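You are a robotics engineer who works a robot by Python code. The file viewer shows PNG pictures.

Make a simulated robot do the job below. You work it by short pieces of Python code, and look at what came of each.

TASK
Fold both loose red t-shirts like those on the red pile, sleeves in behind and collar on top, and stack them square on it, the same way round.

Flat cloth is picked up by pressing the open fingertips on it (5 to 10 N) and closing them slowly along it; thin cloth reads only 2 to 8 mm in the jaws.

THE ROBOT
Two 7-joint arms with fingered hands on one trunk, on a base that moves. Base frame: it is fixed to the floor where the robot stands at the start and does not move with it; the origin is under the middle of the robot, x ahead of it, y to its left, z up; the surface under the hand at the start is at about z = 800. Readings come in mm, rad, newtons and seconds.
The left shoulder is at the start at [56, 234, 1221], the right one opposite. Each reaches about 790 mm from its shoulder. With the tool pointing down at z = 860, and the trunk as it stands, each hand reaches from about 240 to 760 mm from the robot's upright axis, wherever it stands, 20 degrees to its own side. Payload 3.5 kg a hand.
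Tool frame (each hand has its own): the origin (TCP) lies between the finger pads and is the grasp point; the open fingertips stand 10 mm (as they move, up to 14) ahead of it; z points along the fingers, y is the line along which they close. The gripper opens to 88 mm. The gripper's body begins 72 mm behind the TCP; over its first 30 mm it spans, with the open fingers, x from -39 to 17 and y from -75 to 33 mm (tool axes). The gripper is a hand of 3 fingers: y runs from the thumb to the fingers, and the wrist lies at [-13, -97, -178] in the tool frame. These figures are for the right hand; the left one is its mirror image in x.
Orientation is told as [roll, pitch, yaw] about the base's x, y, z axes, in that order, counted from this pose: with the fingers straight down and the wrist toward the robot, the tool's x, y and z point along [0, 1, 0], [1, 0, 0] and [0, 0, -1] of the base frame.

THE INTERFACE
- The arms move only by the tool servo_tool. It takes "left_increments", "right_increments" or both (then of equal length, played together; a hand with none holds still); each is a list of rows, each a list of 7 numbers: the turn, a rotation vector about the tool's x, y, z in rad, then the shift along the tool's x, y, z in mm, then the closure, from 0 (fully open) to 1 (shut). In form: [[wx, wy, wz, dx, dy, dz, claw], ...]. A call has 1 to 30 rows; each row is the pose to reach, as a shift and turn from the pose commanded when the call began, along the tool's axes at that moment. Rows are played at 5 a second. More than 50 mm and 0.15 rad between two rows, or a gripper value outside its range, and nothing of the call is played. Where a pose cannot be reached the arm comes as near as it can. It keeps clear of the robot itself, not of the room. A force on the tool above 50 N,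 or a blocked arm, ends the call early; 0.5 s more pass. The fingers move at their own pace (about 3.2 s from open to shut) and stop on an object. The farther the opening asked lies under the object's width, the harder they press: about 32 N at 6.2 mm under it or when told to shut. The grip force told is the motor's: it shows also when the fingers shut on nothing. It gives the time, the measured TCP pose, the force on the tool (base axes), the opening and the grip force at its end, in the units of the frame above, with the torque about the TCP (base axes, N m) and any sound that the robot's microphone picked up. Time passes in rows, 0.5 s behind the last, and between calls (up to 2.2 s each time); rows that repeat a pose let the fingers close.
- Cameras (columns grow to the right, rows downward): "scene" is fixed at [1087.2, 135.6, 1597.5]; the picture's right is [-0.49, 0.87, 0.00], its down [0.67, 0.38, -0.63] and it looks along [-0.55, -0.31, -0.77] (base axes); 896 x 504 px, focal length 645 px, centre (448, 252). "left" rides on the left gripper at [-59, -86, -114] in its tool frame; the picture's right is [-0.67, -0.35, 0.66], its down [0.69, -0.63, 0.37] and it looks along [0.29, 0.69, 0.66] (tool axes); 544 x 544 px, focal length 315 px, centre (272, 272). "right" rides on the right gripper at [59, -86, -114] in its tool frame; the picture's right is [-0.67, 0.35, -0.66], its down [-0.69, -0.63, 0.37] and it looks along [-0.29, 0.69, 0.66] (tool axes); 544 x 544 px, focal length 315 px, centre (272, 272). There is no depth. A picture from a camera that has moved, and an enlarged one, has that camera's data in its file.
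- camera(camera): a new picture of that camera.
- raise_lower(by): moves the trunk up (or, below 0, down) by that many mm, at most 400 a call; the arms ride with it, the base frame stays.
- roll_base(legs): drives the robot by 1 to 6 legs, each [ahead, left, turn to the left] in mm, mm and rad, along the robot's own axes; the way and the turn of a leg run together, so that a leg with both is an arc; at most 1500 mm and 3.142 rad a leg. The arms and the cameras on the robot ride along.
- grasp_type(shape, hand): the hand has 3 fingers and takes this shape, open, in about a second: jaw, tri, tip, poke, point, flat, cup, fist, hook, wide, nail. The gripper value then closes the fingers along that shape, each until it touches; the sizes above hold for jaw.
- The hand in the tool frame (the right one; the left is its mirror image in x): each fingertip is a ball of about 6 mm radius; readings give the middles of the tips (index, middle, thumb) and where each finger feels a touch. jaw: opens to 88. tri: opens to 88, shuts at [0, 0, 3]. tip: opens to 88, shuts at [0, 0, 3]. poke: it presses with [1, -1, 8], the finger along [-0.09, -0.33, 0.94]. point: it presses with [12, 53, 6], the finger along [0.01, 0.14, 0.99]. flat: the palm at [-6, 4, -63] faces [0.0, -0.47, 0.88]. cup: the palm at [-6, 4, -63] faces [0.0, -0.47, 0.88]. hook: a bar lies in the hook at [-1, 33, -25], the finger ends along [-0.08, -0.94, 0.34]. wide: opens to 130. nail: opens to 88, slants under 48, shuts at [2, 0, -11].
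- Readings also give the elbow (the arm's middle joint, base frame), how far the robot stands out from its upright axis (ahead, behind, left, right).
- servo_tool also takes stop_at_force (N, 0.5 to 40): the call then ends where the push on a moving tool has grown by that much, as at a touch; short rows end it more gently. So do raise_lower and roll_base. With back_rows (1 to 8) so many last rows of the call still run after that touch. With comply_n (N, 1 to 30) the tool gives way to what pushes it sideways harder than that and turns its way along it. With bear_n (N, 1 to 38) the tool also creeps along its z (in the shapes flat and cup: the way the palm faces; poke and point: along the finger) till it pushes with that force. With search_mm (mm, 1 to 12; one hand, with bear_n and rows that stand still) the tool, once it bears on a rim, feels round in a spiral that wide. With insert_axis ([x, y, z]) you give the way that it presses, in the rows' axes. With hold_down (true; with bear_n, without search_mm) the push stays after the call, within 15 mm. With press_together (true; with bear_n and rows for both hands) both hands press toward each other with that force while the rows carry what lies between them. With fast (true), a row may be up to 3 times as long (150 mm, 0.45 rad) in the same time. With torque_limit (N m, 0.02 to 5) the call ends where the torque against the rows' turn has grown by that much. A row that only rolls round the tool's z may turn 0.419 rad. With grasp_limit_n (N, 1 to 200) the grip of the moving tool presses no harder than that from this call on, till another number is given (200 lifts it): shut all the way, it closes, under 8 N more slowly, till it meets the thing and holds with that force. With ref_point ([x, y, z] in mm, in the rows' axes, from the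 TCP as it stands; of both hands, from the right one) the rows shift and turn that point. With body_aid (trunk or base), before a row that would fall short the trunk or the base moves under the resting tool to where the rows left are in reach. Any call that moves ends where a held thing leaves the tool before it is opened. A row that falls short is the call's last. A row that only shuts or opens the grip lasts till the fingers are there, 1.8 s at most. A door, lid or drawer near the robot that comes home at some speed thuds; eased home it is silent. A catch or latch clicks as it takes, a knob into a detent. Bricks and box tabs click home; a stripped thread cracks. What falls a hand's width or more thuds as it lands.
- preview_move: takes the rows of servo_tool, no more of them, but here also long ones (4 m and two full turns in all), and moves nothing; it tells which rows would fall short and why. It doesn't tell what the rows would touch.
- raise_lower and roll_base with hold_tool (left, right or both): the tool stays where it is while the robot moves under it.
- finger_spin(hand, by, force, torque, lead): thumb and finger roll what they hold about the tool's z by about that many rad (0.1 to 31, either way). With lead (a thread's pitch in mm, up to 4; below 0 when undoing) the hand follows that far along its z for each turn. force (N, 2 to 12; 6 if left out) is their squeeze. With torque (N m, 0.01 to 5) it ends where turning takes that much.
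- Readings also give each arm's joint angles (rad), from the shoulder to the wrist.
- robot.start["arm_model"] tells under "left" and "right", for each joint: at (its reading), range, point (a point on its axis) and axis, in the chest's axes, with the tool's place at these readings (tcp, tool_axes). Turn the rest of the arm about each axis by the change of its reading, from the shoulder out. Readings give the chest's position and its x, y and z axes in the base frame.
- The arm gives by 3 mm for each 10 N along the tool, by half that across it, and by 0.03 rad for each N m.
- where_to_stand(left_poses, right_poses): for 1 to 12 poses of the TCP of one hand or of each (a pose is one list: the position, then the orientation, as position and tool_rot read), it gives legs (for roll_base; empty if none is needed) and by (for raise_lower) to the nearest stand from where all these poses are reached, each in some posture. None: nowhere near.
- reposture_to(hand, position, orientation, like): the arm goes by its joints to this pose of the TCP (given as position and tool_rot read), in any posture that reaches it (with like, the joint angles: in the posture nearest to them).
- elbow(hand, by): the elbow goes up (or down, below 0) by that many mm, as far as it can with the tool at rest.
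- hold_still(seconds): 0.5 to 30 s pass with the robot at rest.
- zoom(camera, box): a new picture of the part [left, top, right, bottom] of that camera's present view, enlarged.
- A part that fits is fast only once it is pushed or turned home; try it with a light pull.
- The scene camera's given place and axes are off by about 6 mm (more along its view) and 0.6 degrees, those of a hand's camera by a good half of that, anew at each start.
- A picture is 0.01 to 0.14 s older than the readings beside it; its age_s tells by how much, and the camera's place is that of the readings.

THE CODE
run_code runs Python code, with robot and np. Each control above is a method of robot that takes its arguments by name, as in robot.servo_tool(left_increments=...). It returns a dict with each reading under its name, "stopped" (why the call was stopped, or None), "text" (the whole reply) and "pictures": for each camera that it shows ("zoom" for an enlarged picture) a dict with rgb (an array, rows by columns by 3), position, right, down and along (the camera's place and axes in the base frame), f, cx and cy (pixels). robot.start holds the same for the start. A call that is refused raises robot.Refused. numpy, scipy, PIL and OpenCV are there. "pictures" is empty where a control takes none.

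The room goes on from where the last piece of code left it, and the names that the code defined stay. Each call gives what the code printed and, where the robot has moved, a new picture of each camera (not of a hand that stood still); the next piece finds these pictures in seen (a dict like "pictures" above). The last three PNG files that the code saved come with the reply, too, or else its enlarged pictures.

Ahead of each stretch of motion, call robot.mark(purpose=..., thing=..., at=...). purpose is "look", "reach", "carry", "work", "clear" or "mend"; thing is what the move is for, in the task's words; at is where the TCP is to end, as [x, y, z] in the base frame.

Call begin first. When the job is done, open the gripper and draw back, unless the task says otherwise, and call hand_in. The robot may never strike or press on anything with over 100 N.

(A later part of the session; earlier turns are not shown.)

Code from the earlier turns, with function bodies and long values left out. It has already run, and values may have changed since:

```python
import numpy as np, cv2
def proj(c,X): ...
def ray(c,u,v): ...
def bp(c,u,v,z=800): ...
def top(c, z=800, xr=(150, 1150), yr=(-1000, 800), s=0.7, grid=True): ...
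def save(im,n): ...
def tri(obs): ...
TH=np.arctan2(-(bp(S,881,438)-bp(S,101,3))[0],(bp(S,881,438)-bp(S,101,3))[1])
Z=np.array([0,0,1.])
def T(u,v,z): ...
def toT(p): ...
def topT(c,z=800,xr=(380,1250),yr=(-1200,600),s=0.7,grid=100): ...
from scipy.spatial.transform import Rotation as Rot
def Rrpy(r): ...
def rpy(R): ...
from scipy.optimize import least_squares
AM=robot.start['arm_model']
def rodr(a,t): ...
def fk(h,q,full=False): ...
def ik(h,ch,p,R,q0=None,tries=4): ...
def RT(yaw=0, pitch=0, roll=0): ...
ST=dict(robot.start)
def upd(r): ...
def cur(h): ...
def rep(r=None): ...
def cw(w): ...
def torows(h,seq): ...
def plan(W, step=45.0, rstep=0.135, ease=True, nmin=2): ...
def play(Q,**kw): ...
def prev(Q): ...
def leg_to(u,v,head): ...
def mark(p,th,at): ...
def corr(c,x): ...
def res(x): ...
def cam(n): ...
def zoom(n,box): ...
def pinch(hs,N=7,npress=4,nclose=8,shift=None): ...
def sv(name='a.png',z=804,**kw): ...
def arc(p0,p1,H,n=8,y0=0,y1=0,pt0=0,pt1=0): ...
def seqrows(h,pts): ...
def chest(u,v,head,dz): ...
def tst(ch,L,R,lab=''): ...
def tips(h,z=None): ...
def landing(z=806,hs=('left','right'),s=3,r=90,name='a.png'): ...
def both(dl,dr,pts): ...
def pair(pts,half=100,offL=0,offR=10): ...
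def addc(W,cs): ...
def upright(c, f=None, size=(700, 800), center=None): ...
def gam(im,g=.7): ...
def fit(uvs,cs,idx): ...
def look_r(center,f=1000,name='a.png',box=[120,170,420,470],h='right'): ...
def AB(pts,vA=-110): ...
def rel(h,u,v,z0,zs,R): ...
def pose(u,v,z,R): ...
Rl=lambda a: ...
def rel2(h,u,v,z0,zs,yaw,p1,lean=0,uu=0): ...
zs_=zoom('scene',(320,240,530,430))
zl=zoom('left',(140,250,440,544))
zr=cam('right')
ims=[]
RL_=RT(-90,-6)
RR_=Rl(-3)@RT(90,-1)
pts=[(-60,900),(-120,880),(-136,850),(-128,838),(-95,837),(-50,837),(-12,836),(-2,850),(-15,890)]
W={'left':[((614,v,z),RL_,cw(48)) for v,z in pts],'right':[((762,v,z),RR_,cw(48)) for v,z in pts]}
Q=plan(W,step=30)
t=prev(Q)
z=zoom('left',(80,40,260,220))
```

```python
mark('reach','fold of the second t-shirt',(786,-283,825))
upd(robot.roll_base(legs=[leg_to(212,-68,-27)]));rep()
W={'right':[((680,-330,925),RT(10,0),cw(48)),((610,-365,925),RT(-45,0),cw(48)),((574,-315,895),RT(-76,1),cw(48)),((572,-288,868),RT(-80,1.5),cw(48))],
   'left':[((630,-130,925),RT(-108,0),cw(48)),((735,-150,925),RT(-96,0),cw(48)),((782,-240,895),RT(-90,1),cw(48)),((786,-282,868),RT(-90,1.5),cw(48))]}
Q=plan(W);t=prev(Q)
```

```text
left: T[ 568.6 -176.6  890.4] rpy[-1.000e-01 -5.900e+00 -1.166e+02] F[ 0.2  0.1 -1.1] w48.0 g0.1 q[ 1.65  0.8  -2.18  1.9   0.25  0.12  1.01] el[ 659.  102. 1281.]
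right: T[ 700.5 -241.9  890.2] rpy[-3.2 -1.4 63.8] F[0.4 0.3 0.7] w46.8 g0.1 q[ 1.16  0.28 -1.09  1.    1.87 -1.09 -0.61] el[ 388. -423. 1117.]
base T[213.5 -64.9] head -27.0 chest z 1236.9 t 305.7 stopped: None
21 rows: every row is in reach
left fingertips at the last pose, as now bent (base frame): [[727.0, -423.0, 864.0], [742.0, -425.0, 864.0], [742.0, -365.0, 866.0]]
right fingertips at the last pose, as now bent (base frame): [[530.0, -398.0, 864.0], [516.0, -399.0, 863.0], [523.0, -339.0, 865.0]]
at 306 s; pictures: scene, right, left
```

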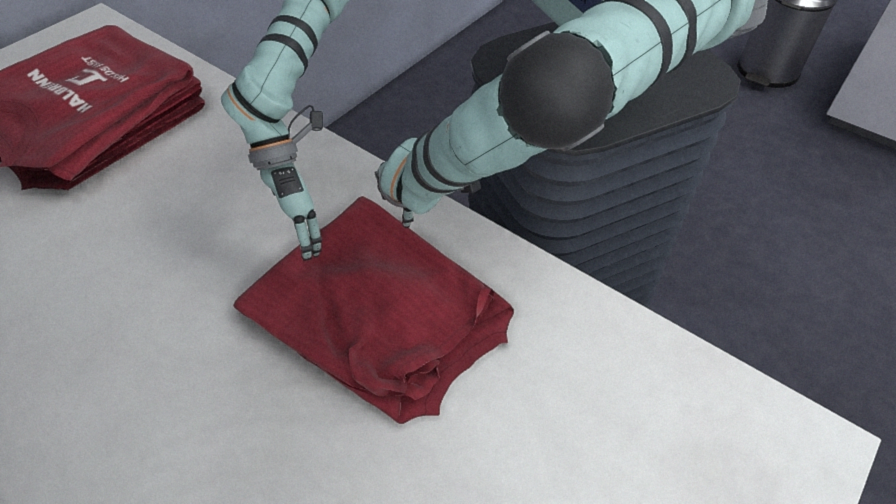

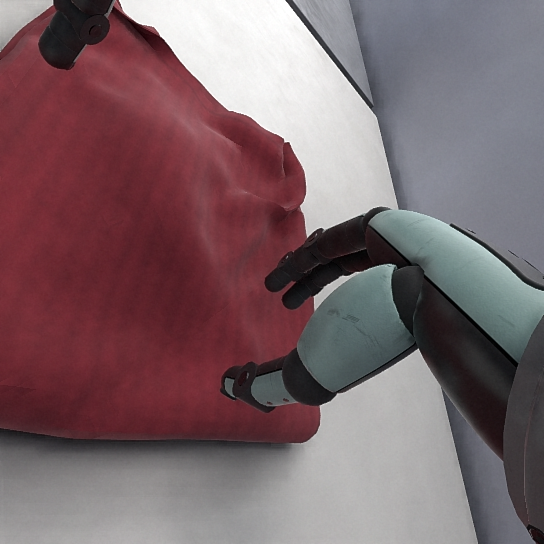

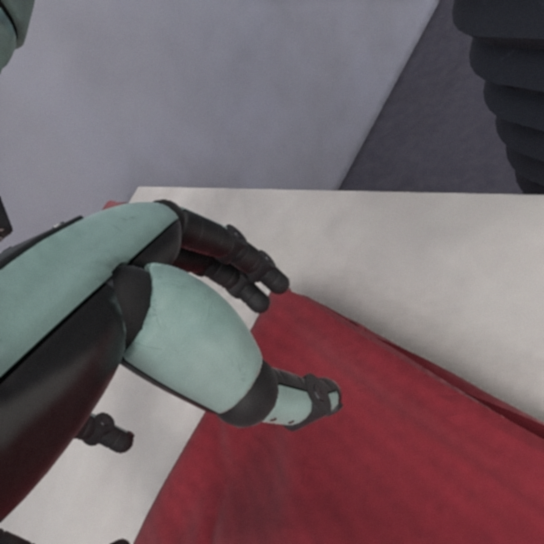

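```python
def clearance(Q):
    out=[]
    for (pl,RL,_),(pr,RR,_) in zip(Q['left'],Q['right']):
        A=[pl+RL@np.array(x) for x in [(0,0,0),(0,30,-20),(0,-30,-20),(10,-30,-90),(13,-97,-178),(-59,-86,-114)]]
        B=[pr+RR@np.array(x) for x in [(0,0,0),(0,30,-20),(0,-30,-20),(-10,-30,-90),(-13,-97,-178),(59,-86,-114)]]
        out.append(int(min(np.linalg.norm(a-b) for a in A for b in B)))
    return out
cl=clearance(Q);print(cl)
if min(cl)>85:
    play(Q);rep();landing(815,s=3,r=90)
    sv('c.png',xr=(450,1000),yr=(-500,150),s=1.8,grid=50,z=818)
```

```text
[136, 142, 148, 154, 158, 161, 162, 162, 162, 164, 169, 174, 180, 185, 188, 189, 189, 162, 134, 113, 111]
left: T[ 787.5 -281.3  867.9] rpy[  0.1   1.4 -90. ] F[-0.4 -0.6  1.3] w48.0 g0.0 q[ 1.52  0.33 -2.22  0.66 -0.2   0.67  1.7 ] el[ 623.  -14. 1200.]
right: T[ 572.7 -287.7  868. ] rpy[  0.1   1.6 -80. ] F[0.1 0.5 0.6] w47.0 g0.1 q[ 0.58 -0.02 -0.75  1.56  0.93 -2.78  2.88] el[ 295. -330.  983.]
base T[213.5 -64.9] head -27.0 chest z 1237.1 t 311.1 stopped: None
at 311 s; pictures: scene, right, left, a.png, c.png
```

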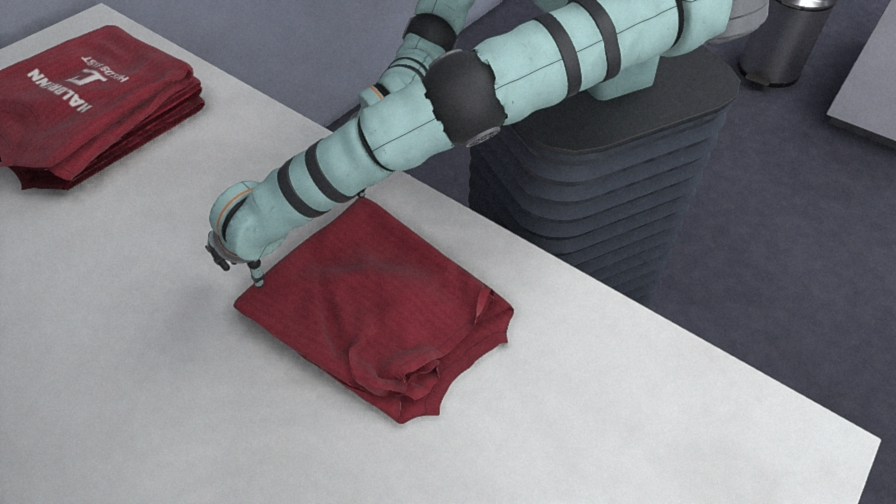

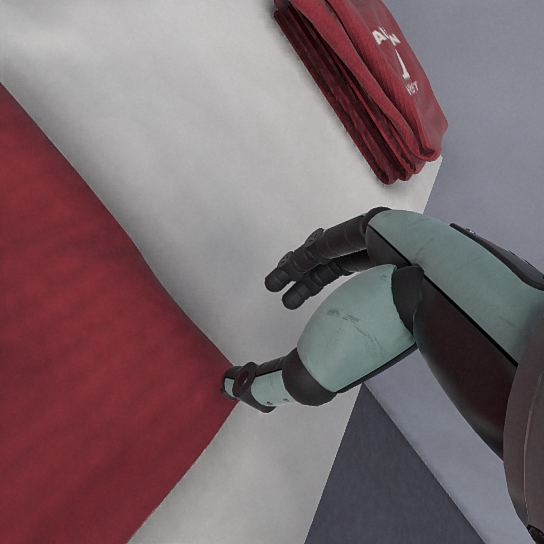

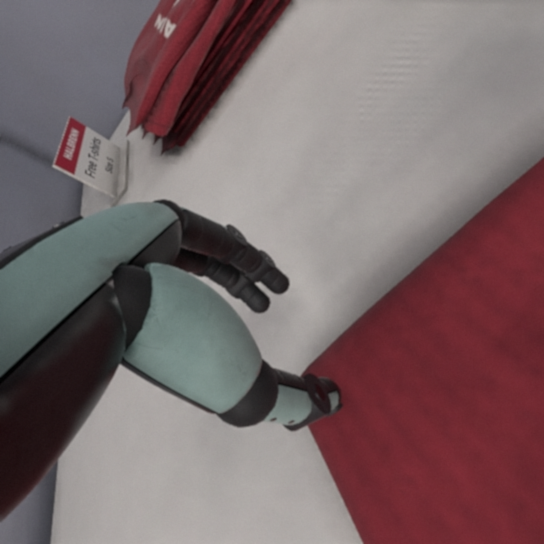

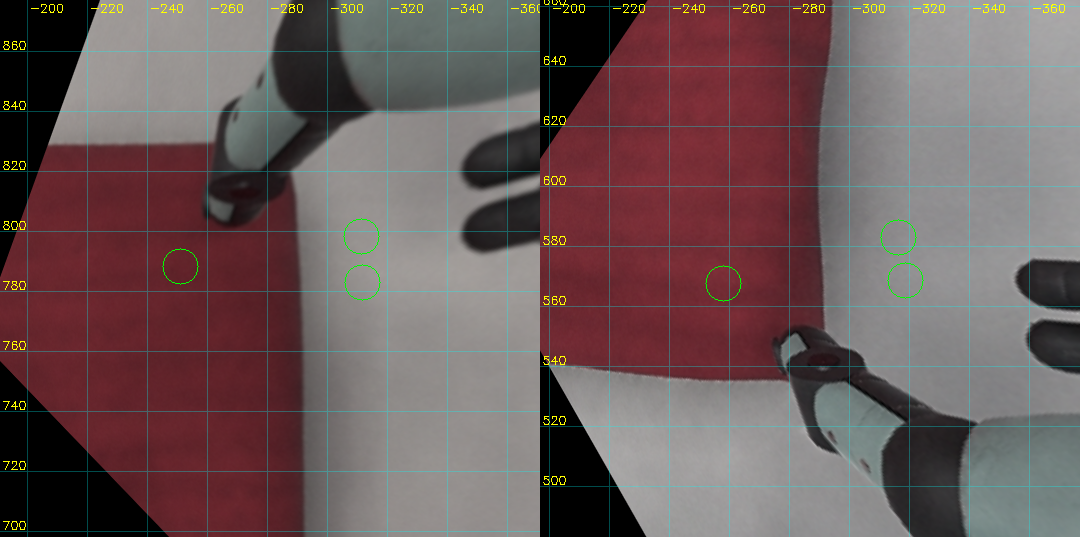

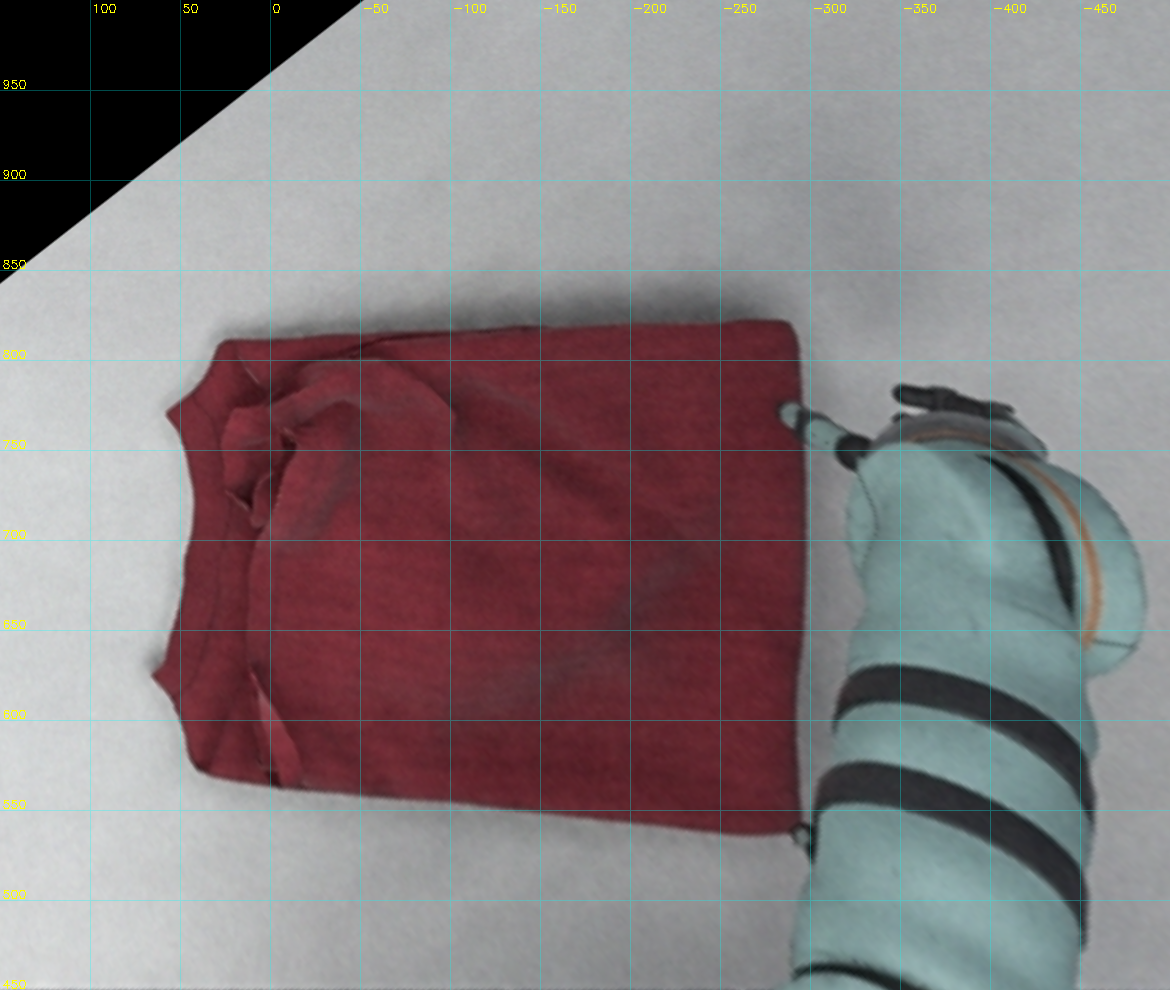

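```python
print(np.round(AM['right']['range'],2).tolist())
W={'left':[((787,-279,840),RT(-90,1.5),cw(48)),((787,-279,806),RT(-90,1.5),cw(48))],'right':[((574,-280,840),RT(-80,1.5),cw(48)),((574,-280,806),RT(-80,1.5),cw(48))]}
t=prev(plan(W))
P=pair([(680,-270,860,-89,-2,106),(680,-235,960,-84,-14,106),(680,-195,1080,-70,-28,106),(690,-190,1180,-50,-38,106),(710,-220,1250,-30,-42,106)])
W2={h:W[h]+P[h] for h in W}
t=prev(plan(W2))
```

```text
[[-1.15, 2.97], [-0.4, 2.57], [-2.57, 2.57], [0.03, 2.51], [-2.86, 2.86], [-2.86, 2.86], [-3.0, 3.0]]
3 rows: left hand would fall short: row 2, 3 (row 2: the arm is stretched; short by 5.0 mm and 0.0 rad; the last pose is in reach with the trunk moved by -100.0 mm; with body_aid the robot looks for a place from which the rows are in reach)
left fingertips at the last pose, as now bent (base frame): [[727.0, -421.0, 802.0], [742.0, -423.0, 802.0], [742.0, -362.0, 804.0]]
right fingertips at the last pose, as now bent (base frame): [[532.0, -391.0, 802.0], [518.0, -391.0, 801.0], [526.0, -331.0, 803.0]]
15 rows: left hand would fall short: row 2 (row 2: the arm is stretched; short by 16.0 mm and 0.0 rad; another posture of the arm reaches the last pose; with body_aid the robot looks for a place from which the rows are in reach)
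right hand would fall short: row 5, 6, 7, 8, 9, 10, 11, 12, 13, 14 (row 5: the arm would meet the robot's body; short by 42.0 mm and 0.087 rad; another posture of the arm reaches the last pose; with body_aid the robot looks for a place from which the rows are in reach)
left fingertips at the last pose, as now bent (base frame): [[751.0, -259.0, 1268.0], [760.0, -248.0, 1268.0], [720.0, -227.0, 1228.0]]
right fingertips at the last pose, as now bent (base frame): [[628.0, -411.0, 1267.0], [622.0, -423.0, 1268.0], [585.0, -396.0, 1228.0]]
at 311 s; pictures: scene
```

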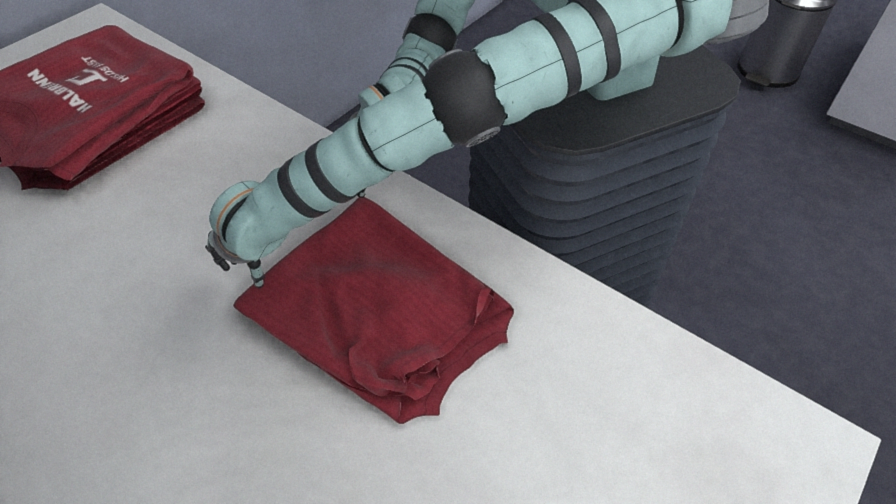

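```python
upd(robot.raise_lower(by=-36));rep()
W={'left':[((787,-279,806),RT(-90,1.5),cw(48))],'right':[((574,-280,806),RT(-80,1.5),cw(48))]}
t=prev(plan(W))
cands={
'A':[(682,-275,870,-88,0,106),(690,-262,960,-80,-6,106),(700,-262,1060,-64,-18,106),(705,-280,1140,-45,-32,106),(705,-310,1200,-30,-42,106)],
'B':[(682,-275,870,-88,0,106),(690,-275,960,-82,-4,106),(700,-290,1060,-70,-14,106),(705,-310,1140,-50,-30,106),(705,-320,1200,-30,-42,106)],
'C':[(682,-275,870,-88,0,106),(695,-262,960,-74,-8,106),(710,-262,1060,-56,-22,106),(715,-280,1140,-40,-36,106),(710,-310,1200,-28,-44,106)]}
for k,c in cands.items():
    print(k);P=pair(c);t=prev(plan(P))
```

```text
left: T[ 786.8 -280.5  832.7] rpy[  0.1   1.5 -90. ] F[ 0.  -0.7 -0.2] w48.0 g0.0 q[ 1.54  0.42 -2.1   0.8  -0.4   0.6   1.84] el[ 6.41e+02 -1.00e+00  1.17e+03]
right: T[ 572.6 -287.1  832.2] rpy[  0.2   1.6 -80. ] F[1.9 1.  0.3] w47.0 g0.1 q[ 0.57 -0.04 -0.74  1.6   0.91 -2.82  2.88] el[ 294. -325.  939.]
base T[213.5 -64.9] head -27.0 chest z 1200.4 t 312.2 stopped: None
2 rows: every row is in reach
left fingertips at the last pose, as now bent (base frame): [[728.0, -422.0, 802.0], [742.0, -424.0, 802.0], [741.0, -363.0, 803.0]]
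right fingertips at the last pose, as now bent (base frame): [[532.0, -392.0, 802.0], [518.0, -392.0, 801.0], [525.0, -332.0, 803.0]]
A
13 rows: right hand would fall short: row 2, 3, 4, 5, 6, 7, 8, 9 (row 2: the arm would meet the robot's body; short by 25.0 mm and 0.035 rad; another posture of the arm reaches the last pose; with body_aid the robot looks for a place from which the rows are in reach)
left fingertips at the last pose, as now bent (base frame): [[733.0, -348.0, 1217.0], [743.0, -336.0, 1217.0], [702.0, -316.0, 1177.0]]
right fingertips at the last pose, as now bent (base frame): [[611.0, -500.0, 1216.0], [604.0, -512.0, 1217.0], [567.0, -485.0, 1178.0]]
B
13 rows: right hand would fall short: row 2, 3, 4, 5, 6, 7, 8, 9 (row 2: the arm would meet the robot's body; short by 30.0 mm and 0.035 rad; another posture of the arm reaches the last pose; with body_aid the robot looks for a place from which the rows are in reach)
left fingertips at the last pose, as now bent (base frame): [[732.0, -358.0, 1217.0], [741.0, -346.0, 1217.0], [700.0, -326.0, 1177.0]]
right fingertips at the last pose, as now bent (base frame): [[610.0, -510.0, 1216.0], [603.0, -522.0, 1217.0], [566.0, -495.0, 1177.0]]
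C
12 rows: right hand would fall short: row 2, 3, 4, 5, 6 (row 2: the arm would meet the robot's body; short by 24.0 mm and 0.052 rad; another posture of the arm reaches the last pose; with body_aid the robot looks for a place from which the rows are in reach)
left fingertips at the last pose, as now bent (base frame): [[736.0, -345.0, 1218.0], [744.0, -333.0, 1218.0], [704.0, -316.0, 1176.0]]
right fingertips at the last pose, as now bent (base frame): [[619.0, -502.0, 1217.0], [612.0, -514.0, 1218.0], [576.0, -489.0, 1177.0]]
at 312 s; pictures: scene, right, left
```

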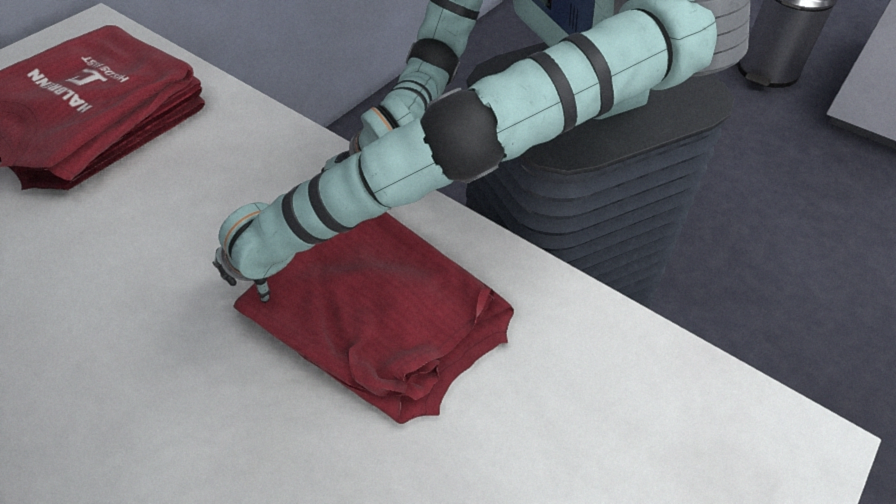

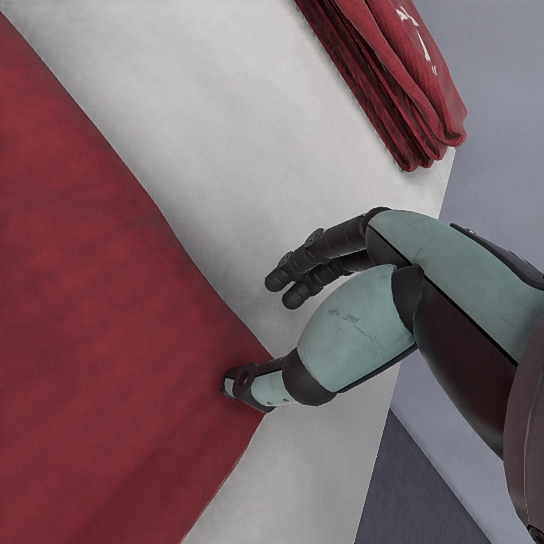

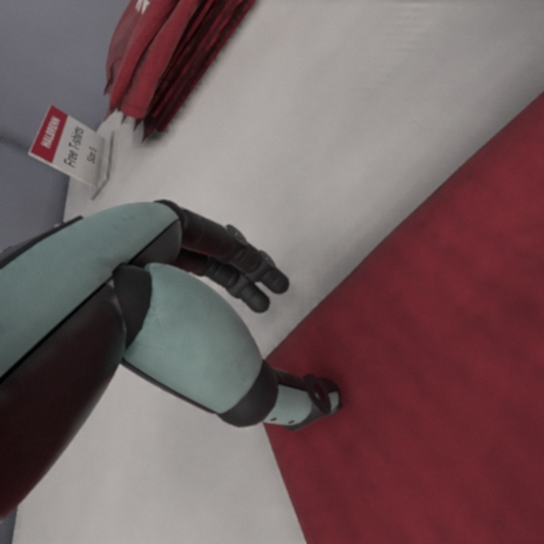

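```python
print([k for k in ST.keys() if 'chest' in k])
ch=chest(213.5,-64.9,-27,-4.5);print(ch[0].round(1),ST['chest position'])
def ik_el(h,ch,p,R,q0,zel):
    cp,cR=ch;pl=cR.T@(np.array(p)-cp);Rl_=cR.T@R;lo,hi=np.array(AM[h]['range']).T
    def f(q):
        a,b,J=fk(h,q,True);el=cp+cR@J[3]
        return np.r_[a-pl,200*Rot.from_matrix(b@Rl_.T).as_rotvec(),.3*(el[2]-zel)]
    r=least_squares(f,np.clip(q0,lo+.01,hi-.01),bounds=(lo,hi),max_nfev=200)
    return np.linalg.norm(r.fun[:6]).round(1),r.x.round(2),toT(cp+cR@fk(h,r.x,True)[2][3]).round()
q=np.array(ST['right_joint angles']);p,R=cur('right')
for zel in range(940,1260,30):
    e,q,el=ik_el('right',ch,p,R,q,zel);print(zel,e,q,el)
```

```text
['chest position', 'chest axes']
[ 201.1  -95.4 1200.3] [197.4, -95.4, 1200.4]
940 0.0 [ 0.58 -0.01 -0.75  1.61  0.95 -2.83  2.91] [ 298. -330.  940.]
970 2.2 [ 0.62  0.03 -0.79  1.6   1.07 -2.86  3.  ] [ 305. -343.  946.]
1000 5.1 [ 0.64  0.04 -0.81  1.6   1.08 -2.84  3.  ] [ 308. -348.  949.]
1030 8.8 [ 0.66  0.07 -0.84  1.59  1.11 -2.81  3.  ] [ 312. -357.  953.]
1060 14.7 [ 0.71  0.12 -0.89  1.59  1.15 -2.74  3.  ] [ 318. -373.  961.]
1090 38.4 [ 1.11  0.37 -1.32  1.58  1.47 -2.24  3.  ] [ 375. -446. 1059.]
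1120 37.7 [ 1.49  0.34 -1.75  1.52  1.7  -1.83  3.  ] [ 426. -428. 1155.]
1150 26.9 [ 1.8   0.16 -2.14  1.49  1.91 -1.44  3.  ] [ 455. -361. 1225.]
1180 14.0 [ 2.02 -0.04 -2.41  1.52  2.05 -1.11  3.  ] [ 459. -288. 1261.]
1210 8.0 [ 2.09 -0.12 -2.49  1.55  2.09 -0.98  3.  ] [ 456. -261. 1271.]
1240 4.3 [ 2.13 -0.15 -2.52  1.57  2.1  -0.92  3.  ] [ 453. -249. 1276.]
at 312 s; pictures: none, as the robot has not moved
```

```python
def pair2(pts):
    W={'left':[],'right':[]}
    for u,v,z,psi,pt,hf,oR in pts:
        P=pair([(u,v,z,psi,pt,hf)],offR=oR)
        for h in W: W[h]+=P[h]
    return W
cands={
'D':[(682,-282,860,-87,0,106,17),(690,-290,940,-78,-5,106,22),(700,-300,1040,-62,-16,106,22),(705,-310,1130,-45,-30,106,16),(705,-320,1200,-30,-42,106,10)],
'E':[(684,-282,860,-86,0,106,22),(695,-295,940,-74,-5,106,28),(705,-310,1040,-58,-16,106,26),(708,-320,1130,-42,-30,106,18),(705,-325,1200,-30,-42,106,10)],
'F':[(686,-284,860,-84,-1,106,14),(700,-300,940,-70,-8,106,16),(712,-320,1040,-52,-20,106,16),(712,-330,1130,-38,-33,106,13),(705,-330,1200,-28,-42,106,10)],
'G':[(682,-280,860,-87,-4,106,17),(690,-285,940,-78,-14,106,22),(700,-295,1040,-62,-28,106,22),(705,-310,1130,-45,-38,106,16),(705,-320,1200,-30,-42,106,10)]}
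for k,c in cands.items():
    print(k);t=robot.preview_move(**{h+'_increments':torows(h,q) for h,q in plan(pair2(c)).items()})['text'];print('\n'.join(l for l in t.split('\n') if 'fingertips' not in l))
```

```text
D
every row is in reach
E
every row is in reach
F
every row is in reach
G
every row is in reach
at 312 s; pictures: scene
```

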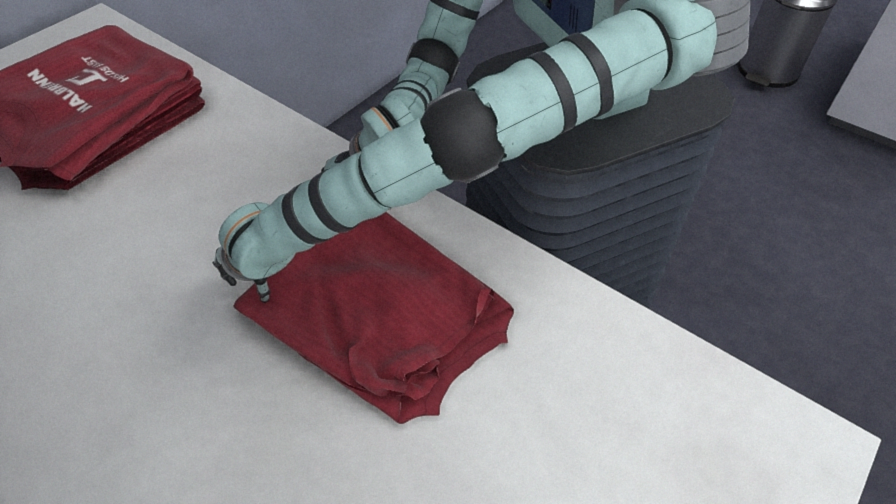

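```python
W={'left':[((787,-279,822),RT(-90,1.5),cw(48))],'right':[((574,-280,822),RT(-80,1.5),cw(48))]}
play(plan(W))
mark('carry','second t-shirt',(787,-279,812))
pinch(['left','right'],N=8,npress=5,nclose=10);rep()
Q=plan(pair2(cands['F']));t=prev(Q)
```

```text
left: T[ 787.7 -279.8  815.5] rpy[  0.1   1.4 -89.9] F[-1.  -2.4  8.9] w6.0 g32.0 q[ 1.49  0.38 -2.09  0.71 -0.4   0.63  1.79] el[ 636.   -6. 1151.]
right: T[ 574.9 -280.3  814.9] rpy[ -0.1   1.4 -79.9] F[ 1.9 -0.8  8.5] w6.0 g31.9 q[ 0.6  -0.02 -0.79  1.54  0.89 -2.72  2.88] el[ 300. -330.  943.]
base T[213.5 -64.9] head -27.0 chest z 1200.5 t 319.4 stopped: None
12 rows: every row is in reach
left fingertips at the last pose, as now bent (base frame): [[716.0, -356.0, 1201.0], [725.0, -341.0, 1200.0], [708.0, -344.0, 1193.0]]
right fingertips at the last pose, as now bent (base frame): [[595.0, -515.0, 1200.0], [587.0, -529.0, 1202.0], [582.0, -514.0, 1194.0]]
at 320 s; pictures: scene, right, left
```

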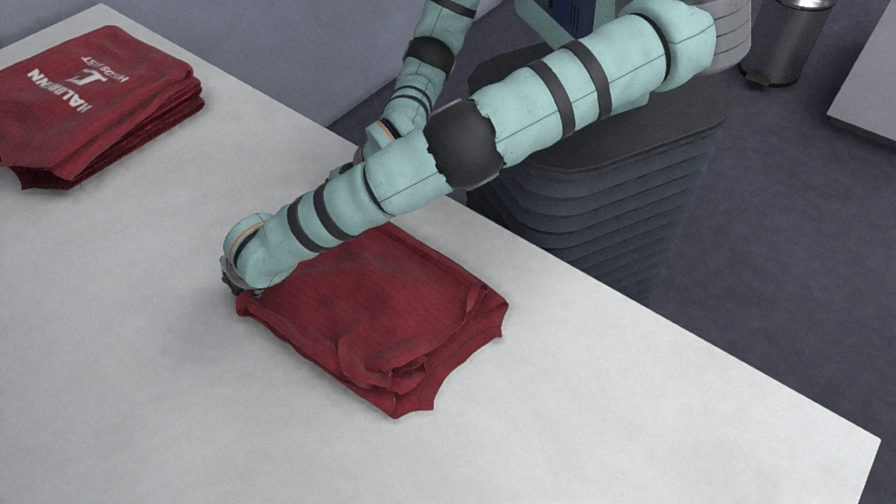

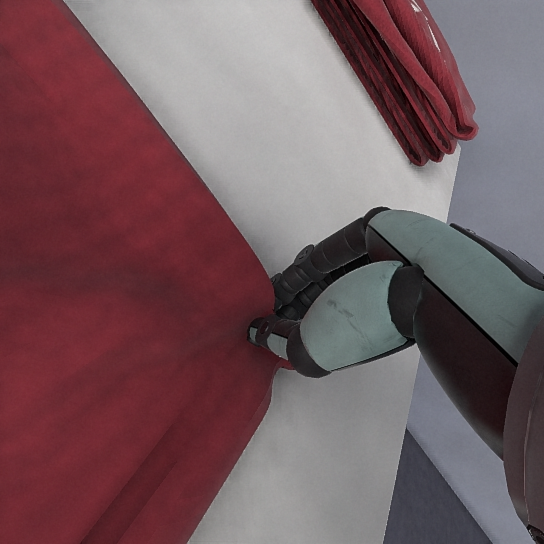

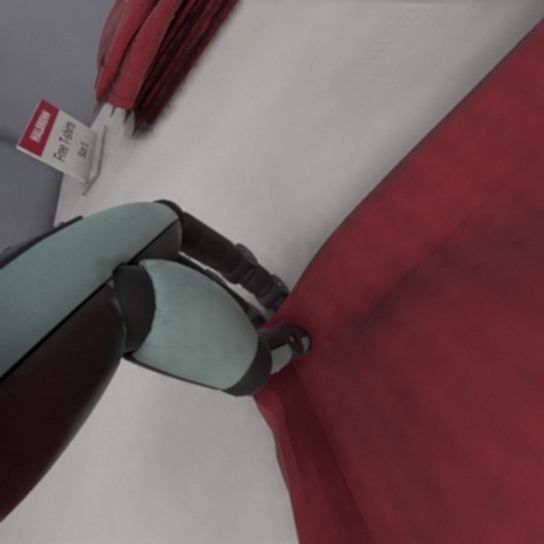

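```python
mark('carry','second t-shirt',(705,-330,1262))
r=play(Q);rep()
if not r['stopped'] and min(ST['left_width'],ST['right_width'])>3:
    upd(robot.raise_lower(by=62));rep()
```

```text
left: T[ 754.4 -237.2 1197. ] rpy[  0.3 -41.8 -28.5] F[-0.8  0.4 -0.2] w3.6 g32.3 q[ 2.31  0.95 -2.06  2.11  0.89 -1.4   2.52] el[ 602.  113. 1413.]
right: T[ 653.6 -423.9 1196.8] rpy[ -9.  -41.1 -14.9] F[ 0.2 -0.5  1.5] w3.6 g32.2 q[ 1.15  0.83 -0.65  2.15  0.81 -1.79  1.52] el[ 304. -555. 1143.]
base T[213.5 -64.9] head -27.0 chest z 1201.1 t 323.3 stopped: None
left: T[ 756.3 -235.8 1256.8] rpy[  0.3 -41.6 -28.3] F[-1.2 -1.   1.2] w3.6 g32.0 q[ 1.44  0.92 -1.08  2.05  0.84 -1.73  1.96] el[ 655.  143. 1293.]
right: T[ 654.3 -423.3 1257.2] rpy[ -9.1 -41.  -14.4] F[0.6 1.8 1. ] w3.6 g32.3 q[ 0.9   0.41 -0.31  2.09  0.62 -1.81  1.04] el[ 323. -471. 1110.]
base T[213.4 -64.9] head -27.0 chest z 1263.0 t 324.7 stopped: None
at 325 s; pictures: scene, right, left
```

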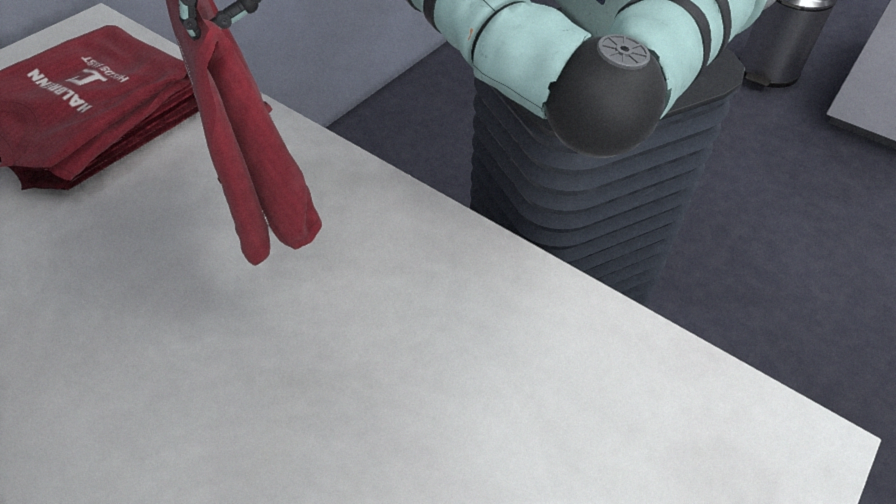

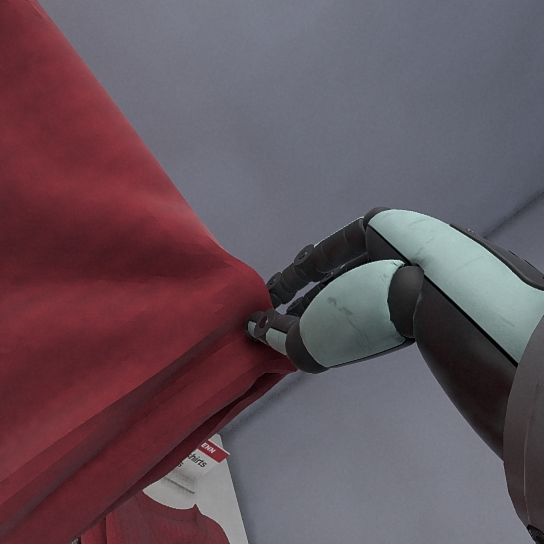

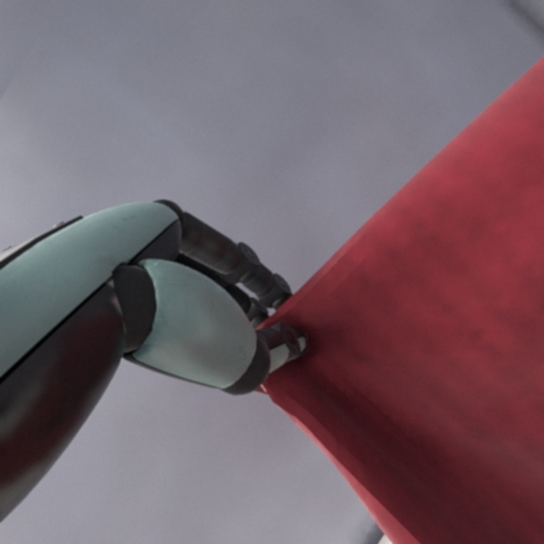

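```python
z=zoom('scene',(120,0,400,280));save(z['rgb'],'a.png')
c=cam('scene')
for zz in (900,920,940,960):
    print(zz,[toT(bp(c,u,v,zz))[:2].round() for u,v in [(257,264),(300,248),(320,228)]])
print(leg_to(138,-645,-11))
b=ST['robot x, y, heading']
def after(h,u,v,hd):
    p,R=cur(h);a=TH+np.radians(hd)-b[2];q=T(u,v,0)+rodr(Z,a)@(p-[b[0],b[1],0]);return toT(q).round()
print(after('left',138,-645,-11),after('right',138,-645,-11))
ch=chest(138,-645,-11,58)
for q in [(750,-825,1258,-8,-46),(870,-848,1250,0,-50),(895,-848,1215,0,-50),(780,-848,1090,0,-50),(615,-848,955,0,-46),(539,-848,905,0,-45)]:
    P=pair([q+(106,)]);tst(ch,P['left'][0][:2],P['right'][0][:2],str(q))
```

```text
900 [array([ 779., -256.]), array([ 723., -230.]), array([ 678., -235.])]
920 [array([ 787., -240.]), array([ 732., -215.]), array([ 689., -220.])]
940 [array([ 795., -225.]), array([ 742., -200.]), array([ 700., -205.])]
960 [array([ 803., -209.]), array([ 751., -185.]), array([ 711., -190.])]
[117.77559991135374, -574.9668497347724, 0.27870885840483073]
[ 707. -660. 1257.] [ 660. -868. 1257.]
(750, -825, 1258, -8, -46) L 0.0 [ 1.23  0.46 -0.76  1.64  0.43 -1.65  1.59] [ 511. -424. 1197.] R 0.0 [ 1.01  0.79 -0.54  1.76  0.6  -1.15  1.03] [  334. -1085.  1185.]
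(870, -848, 1250, 0, -50) L 0.0 [ 1.41  0.26 -0.83  0.95  0.12 -1.27  1.62] [ 508. -500. 1234.] R 0.0 [ 1.33  0.63 -0.81  0.89  0.81 -0.34  0.43] [  394. -1025.  1245.]
(895, -848, 1215, 0, -50) L 0.0 [ 1.45  0.21 -0.95  0.73  0.07 -1.1   1.71] [ 503. -517. 1239.] R 0.0 [ 1.48  0.56 -1.28  0.59  0.77 -0.03  0.69] [ 412. -990. 1269.]
(780, -848, 1090, 0, -50) L 0.0 [ 1.09  0.29 -1.06  1.32  0.   -1.57  1.98] [ 484. -459. 1135.] R 0.0 [ 0.76  0.62 -0.53  1.37  0.19 -0.38  0.73] [  308. -1055.  1101.]
(615, -848, 955, 0, -46) L 0.0 [ 0.87  0.24 -1.41  1.57  0.13 -2.09  2.44] [ 438. -449. 1067.] R 0.0 [ 0.14  0.57 -0.35  1.79  0.03 -0.32  0.57] [  141. -1043.  1008.]
(539, -848, 905, 0, -45) L 0.0 [ 0.72  0.15 -1.52  1.56  0.09 -2.25  2.58] [ 397. -455. 1030.] R 0.0 [-0.12  0.51 -0.29  1.86  0.08 -0.16  0.32] [   64. -1017.   996.]
at 326 s; pictures: a.png
```

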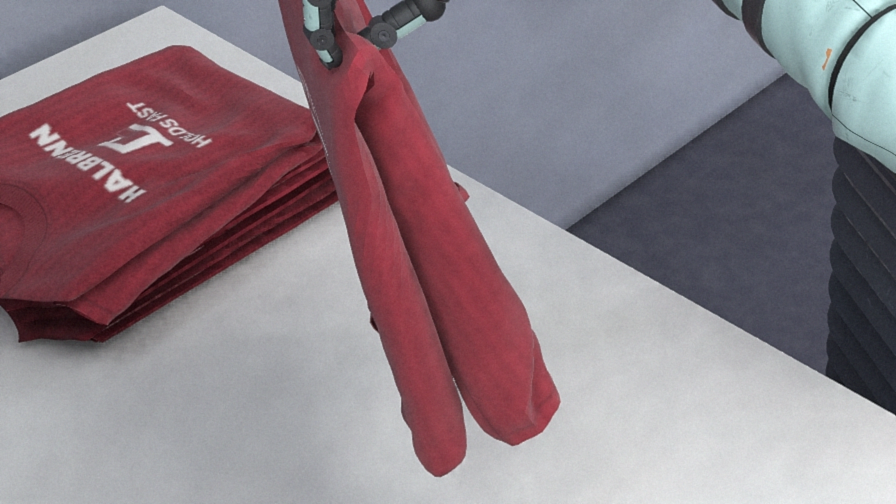

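```python
mark('carry','second t-shirt',(870,-850,1250))
r=upd(robot.roll_base(legs=[leg_to(138,-645,-11)]));rep()
if not r['stopped']:
    Q=plan(pair([(755,-822,1262,-5,-46,106),(850,-850,1256,0,-50,106)]),step=35);t=prev(Q)
    if 'every row' in t:
        play(Q);rep()
        z=zoom('scene',(0,0,260,220));save(z['rgb'],'a.png')
```

```text
left: T[ 710.3 -659.1 1258.1] rpy[  0.3 -41.9 -12.3] F[-0.  -0.6  0.9] w3.4 g31.9 q[ 1.44  0.92 -1.08  2.05  0.84 -1.73  1.96] el[ 509. -320. 1294.]
right: T[ 664.8 -866.5 1258.3] rpy[ -8.9 -41.1   1.4] F[0.6 1.1 0.4] w3.4 g32.3 q[ 0.9   0.41 -0.31  2.08  0.62 -1.81  1.05] el[  361. -1003.  1111.]
base T[ 140.2 -646.5] head -10.9 chest z 1262.9 t 329.9 stopped: None
8 rows: every row is in reach
left fingertips at the last pose, as now bent (base frame): [[739.0, -867.0, 1262.0], [741.0, -851.0, 1260.0], [728.0, -859.0, 1253.0]]
right fingertips at the last pose, as now bent (base frame): [[710.0, -1065.0, 1262.0], [706.0, -1082.0, 1262.0], [699.0, -1067.0, 1255.0]]
left: T[ 849.9 -743.8 1256.4] rpy[  0.1 -49.9  -0.2] F[-0.8 -0.4  1. ] w3.4 g32.2 q[ 1.6   0.44 -1.26  1.16  0.51 -1.45  1.94] el[ 523. -470. 1292.]
right: T[ 851.  -955.1 1256.4] rpy[-11.8 -49.1  15.6] F[-0.2  1.4  1.2] w2.9 g32.1 q[ 1.16  0.58 -0.42  1.14  0.75 -0.61  0.31] el[  388. -1031.  1195.]
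base T[ 140.1 -646.4] head -10.9 chest z 1263.3 t 332.9 stopped: None
at 333 s; pictures: scene, right, left, a.png
```

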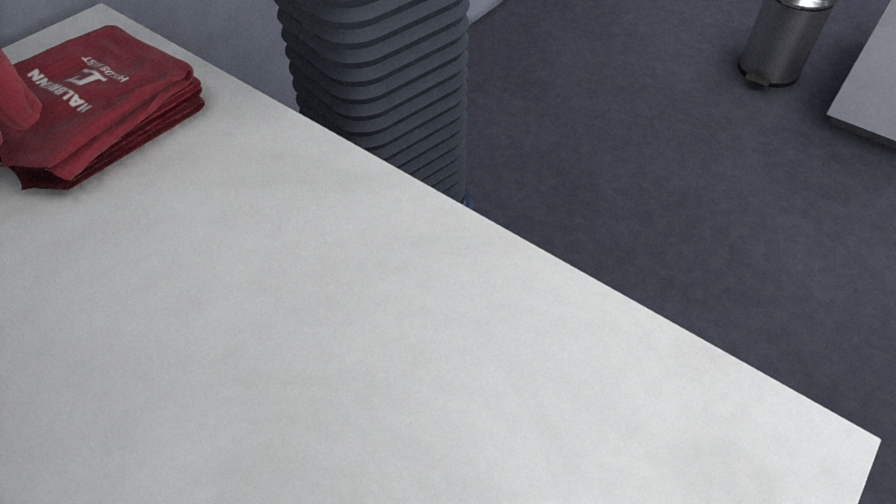

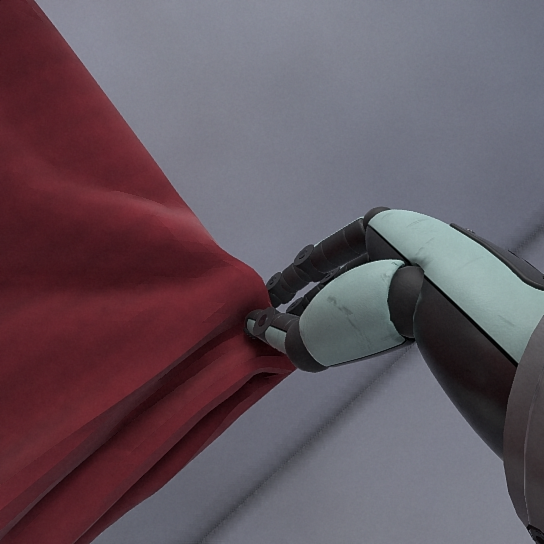

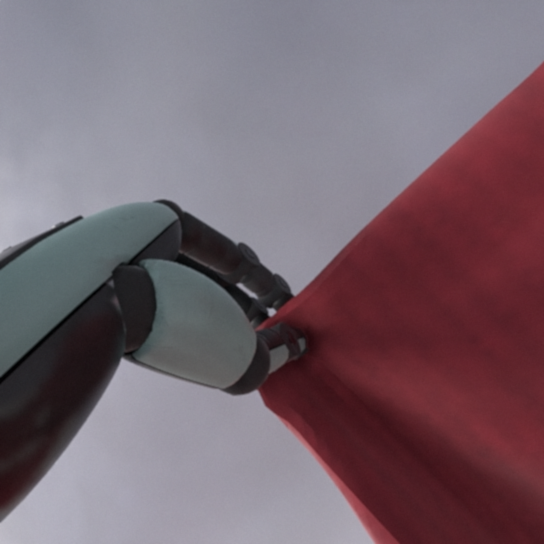

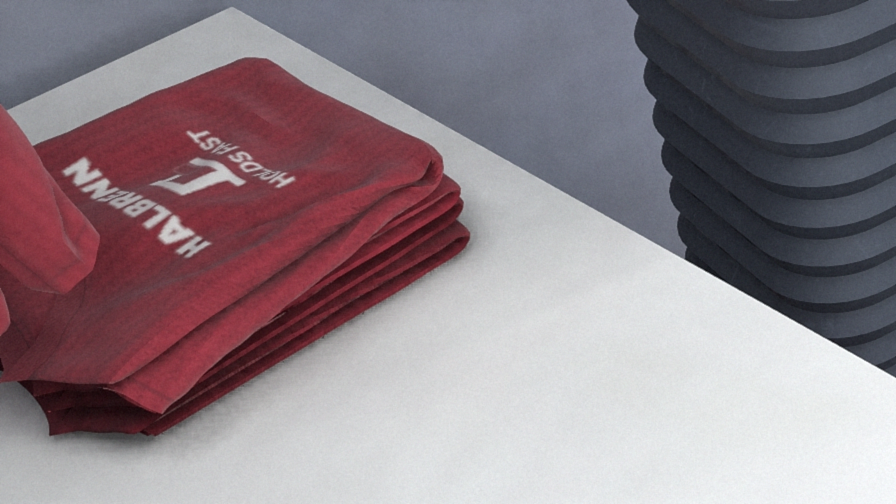

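```python
for zz in (950,965,980): print(zz,[toT(bp(z,u,v,zz))[:2].round() for u,v in [(60,292),(100,245),(8,320)]])
vc=-851
LAY=[(884,vc,1240,0,-50),(898,vc,1208,0,-50),(882,vc,1172,0,-50),(790,vc,1098,0,-50),(695,vc,1024,0,-49),(618,vc+1,962,0,-47),(567,vc+2,924,0,-46),(541,vc+2,908,0,-45)]
Q=plan(pair([q+(106,) for q in LAY]),step=30);t=prev(Q)
```

```text
950 [array([ 838., -707.]), array([ 793., -733.]), array([ 874., -707.])]
965 [array([ 843., -684.]), array([ 799., -709.]), array([ 879., -684.])]
980 [array([ 848., -661.]), array([ 805., -685.]), array([ 883., -661.])]
20 rows: every row is in reach
left fingertips at the last pose, as now bent (base frame): [[435.0, -822.0, 912.0], [437.0, -806.0, 910.0], [424.0, -814.0, 904.0]]
right fingertips at the last pose, as now bent (base frame): [[404.0, -1018.0, 913.0], [400.0, -1035.0, 913.0], [392.0, -1019.0, 906.0]]
at 335 s; pictures: scene
```

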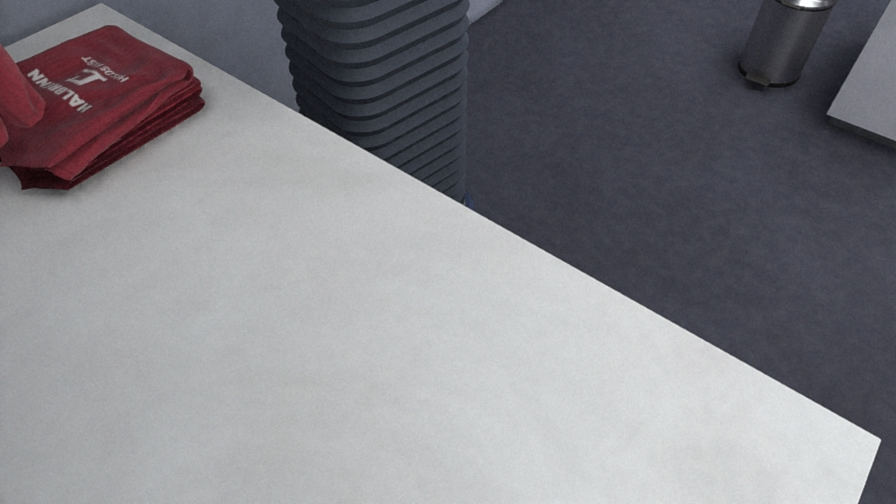

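```python
LAY=[(884,-857,1240,0,-50),(898,-861,1208,0,-50),(882,-861,1172,0,-50),(790,-859,1098,0,-50),(695,-855,1024,0,-49),(618,-852,962,0,-47),(570,-850,926,0,-46),(548,-849,912,0,-45)]
Q=plan(pair([q+(106,) for q in LAY]),step=30);t=prev(Q)
if 'every row' in t:
    mark('carry','second t-shirt',(548,-849,912));play(Q);rep()
    z=zoom('scene',(0,0,260,220));save(z['rgb'],'a.png')
    save(topT(z,895,xr=(480,930),yr=(-1060,-640),s=2,grid=50),'b.png')
```

```text
20 rows: every row is in reach
left fingertips at the last pose, as now bent (base frame): [[441.0, -823.0, 916.0], [444.0, -807.0, 914.0], [430.0, -815.0, 908.0]]
right fingertips at the last pose, as now bent (base frame): [[411.0, -1019.0, 916.0], [407.0, -1036.0, 916.0], [399.0, -1020.0, 910.0]]
left: T[ 548.9 -744.1  911.1] rpy[ -0.3 -45.2   0.4] F[ 0.9 -0.2  2.1] w3.1 g32.3 q[ 0.71  0.16 -1.48  1.59  0.04 -2.22  2.52] el[ 399. -453. 1027.]
right: T[ 547.2 -953.4  911.9] rpy[ -9.9 -44.3  13.9] F[2.4 1.5 0.7] w2.9 g32.0 q[-0.13  0.46 -0.24  1.9   0.3  -0.21  0.09] el[   69. -1007.   989.]
base T[ 140.1 -646.4] head -10.9 chest z 1262.4 t 339.5 stopped: None
at 340 s; pictures: scene, right, left, a.png, b.png
```

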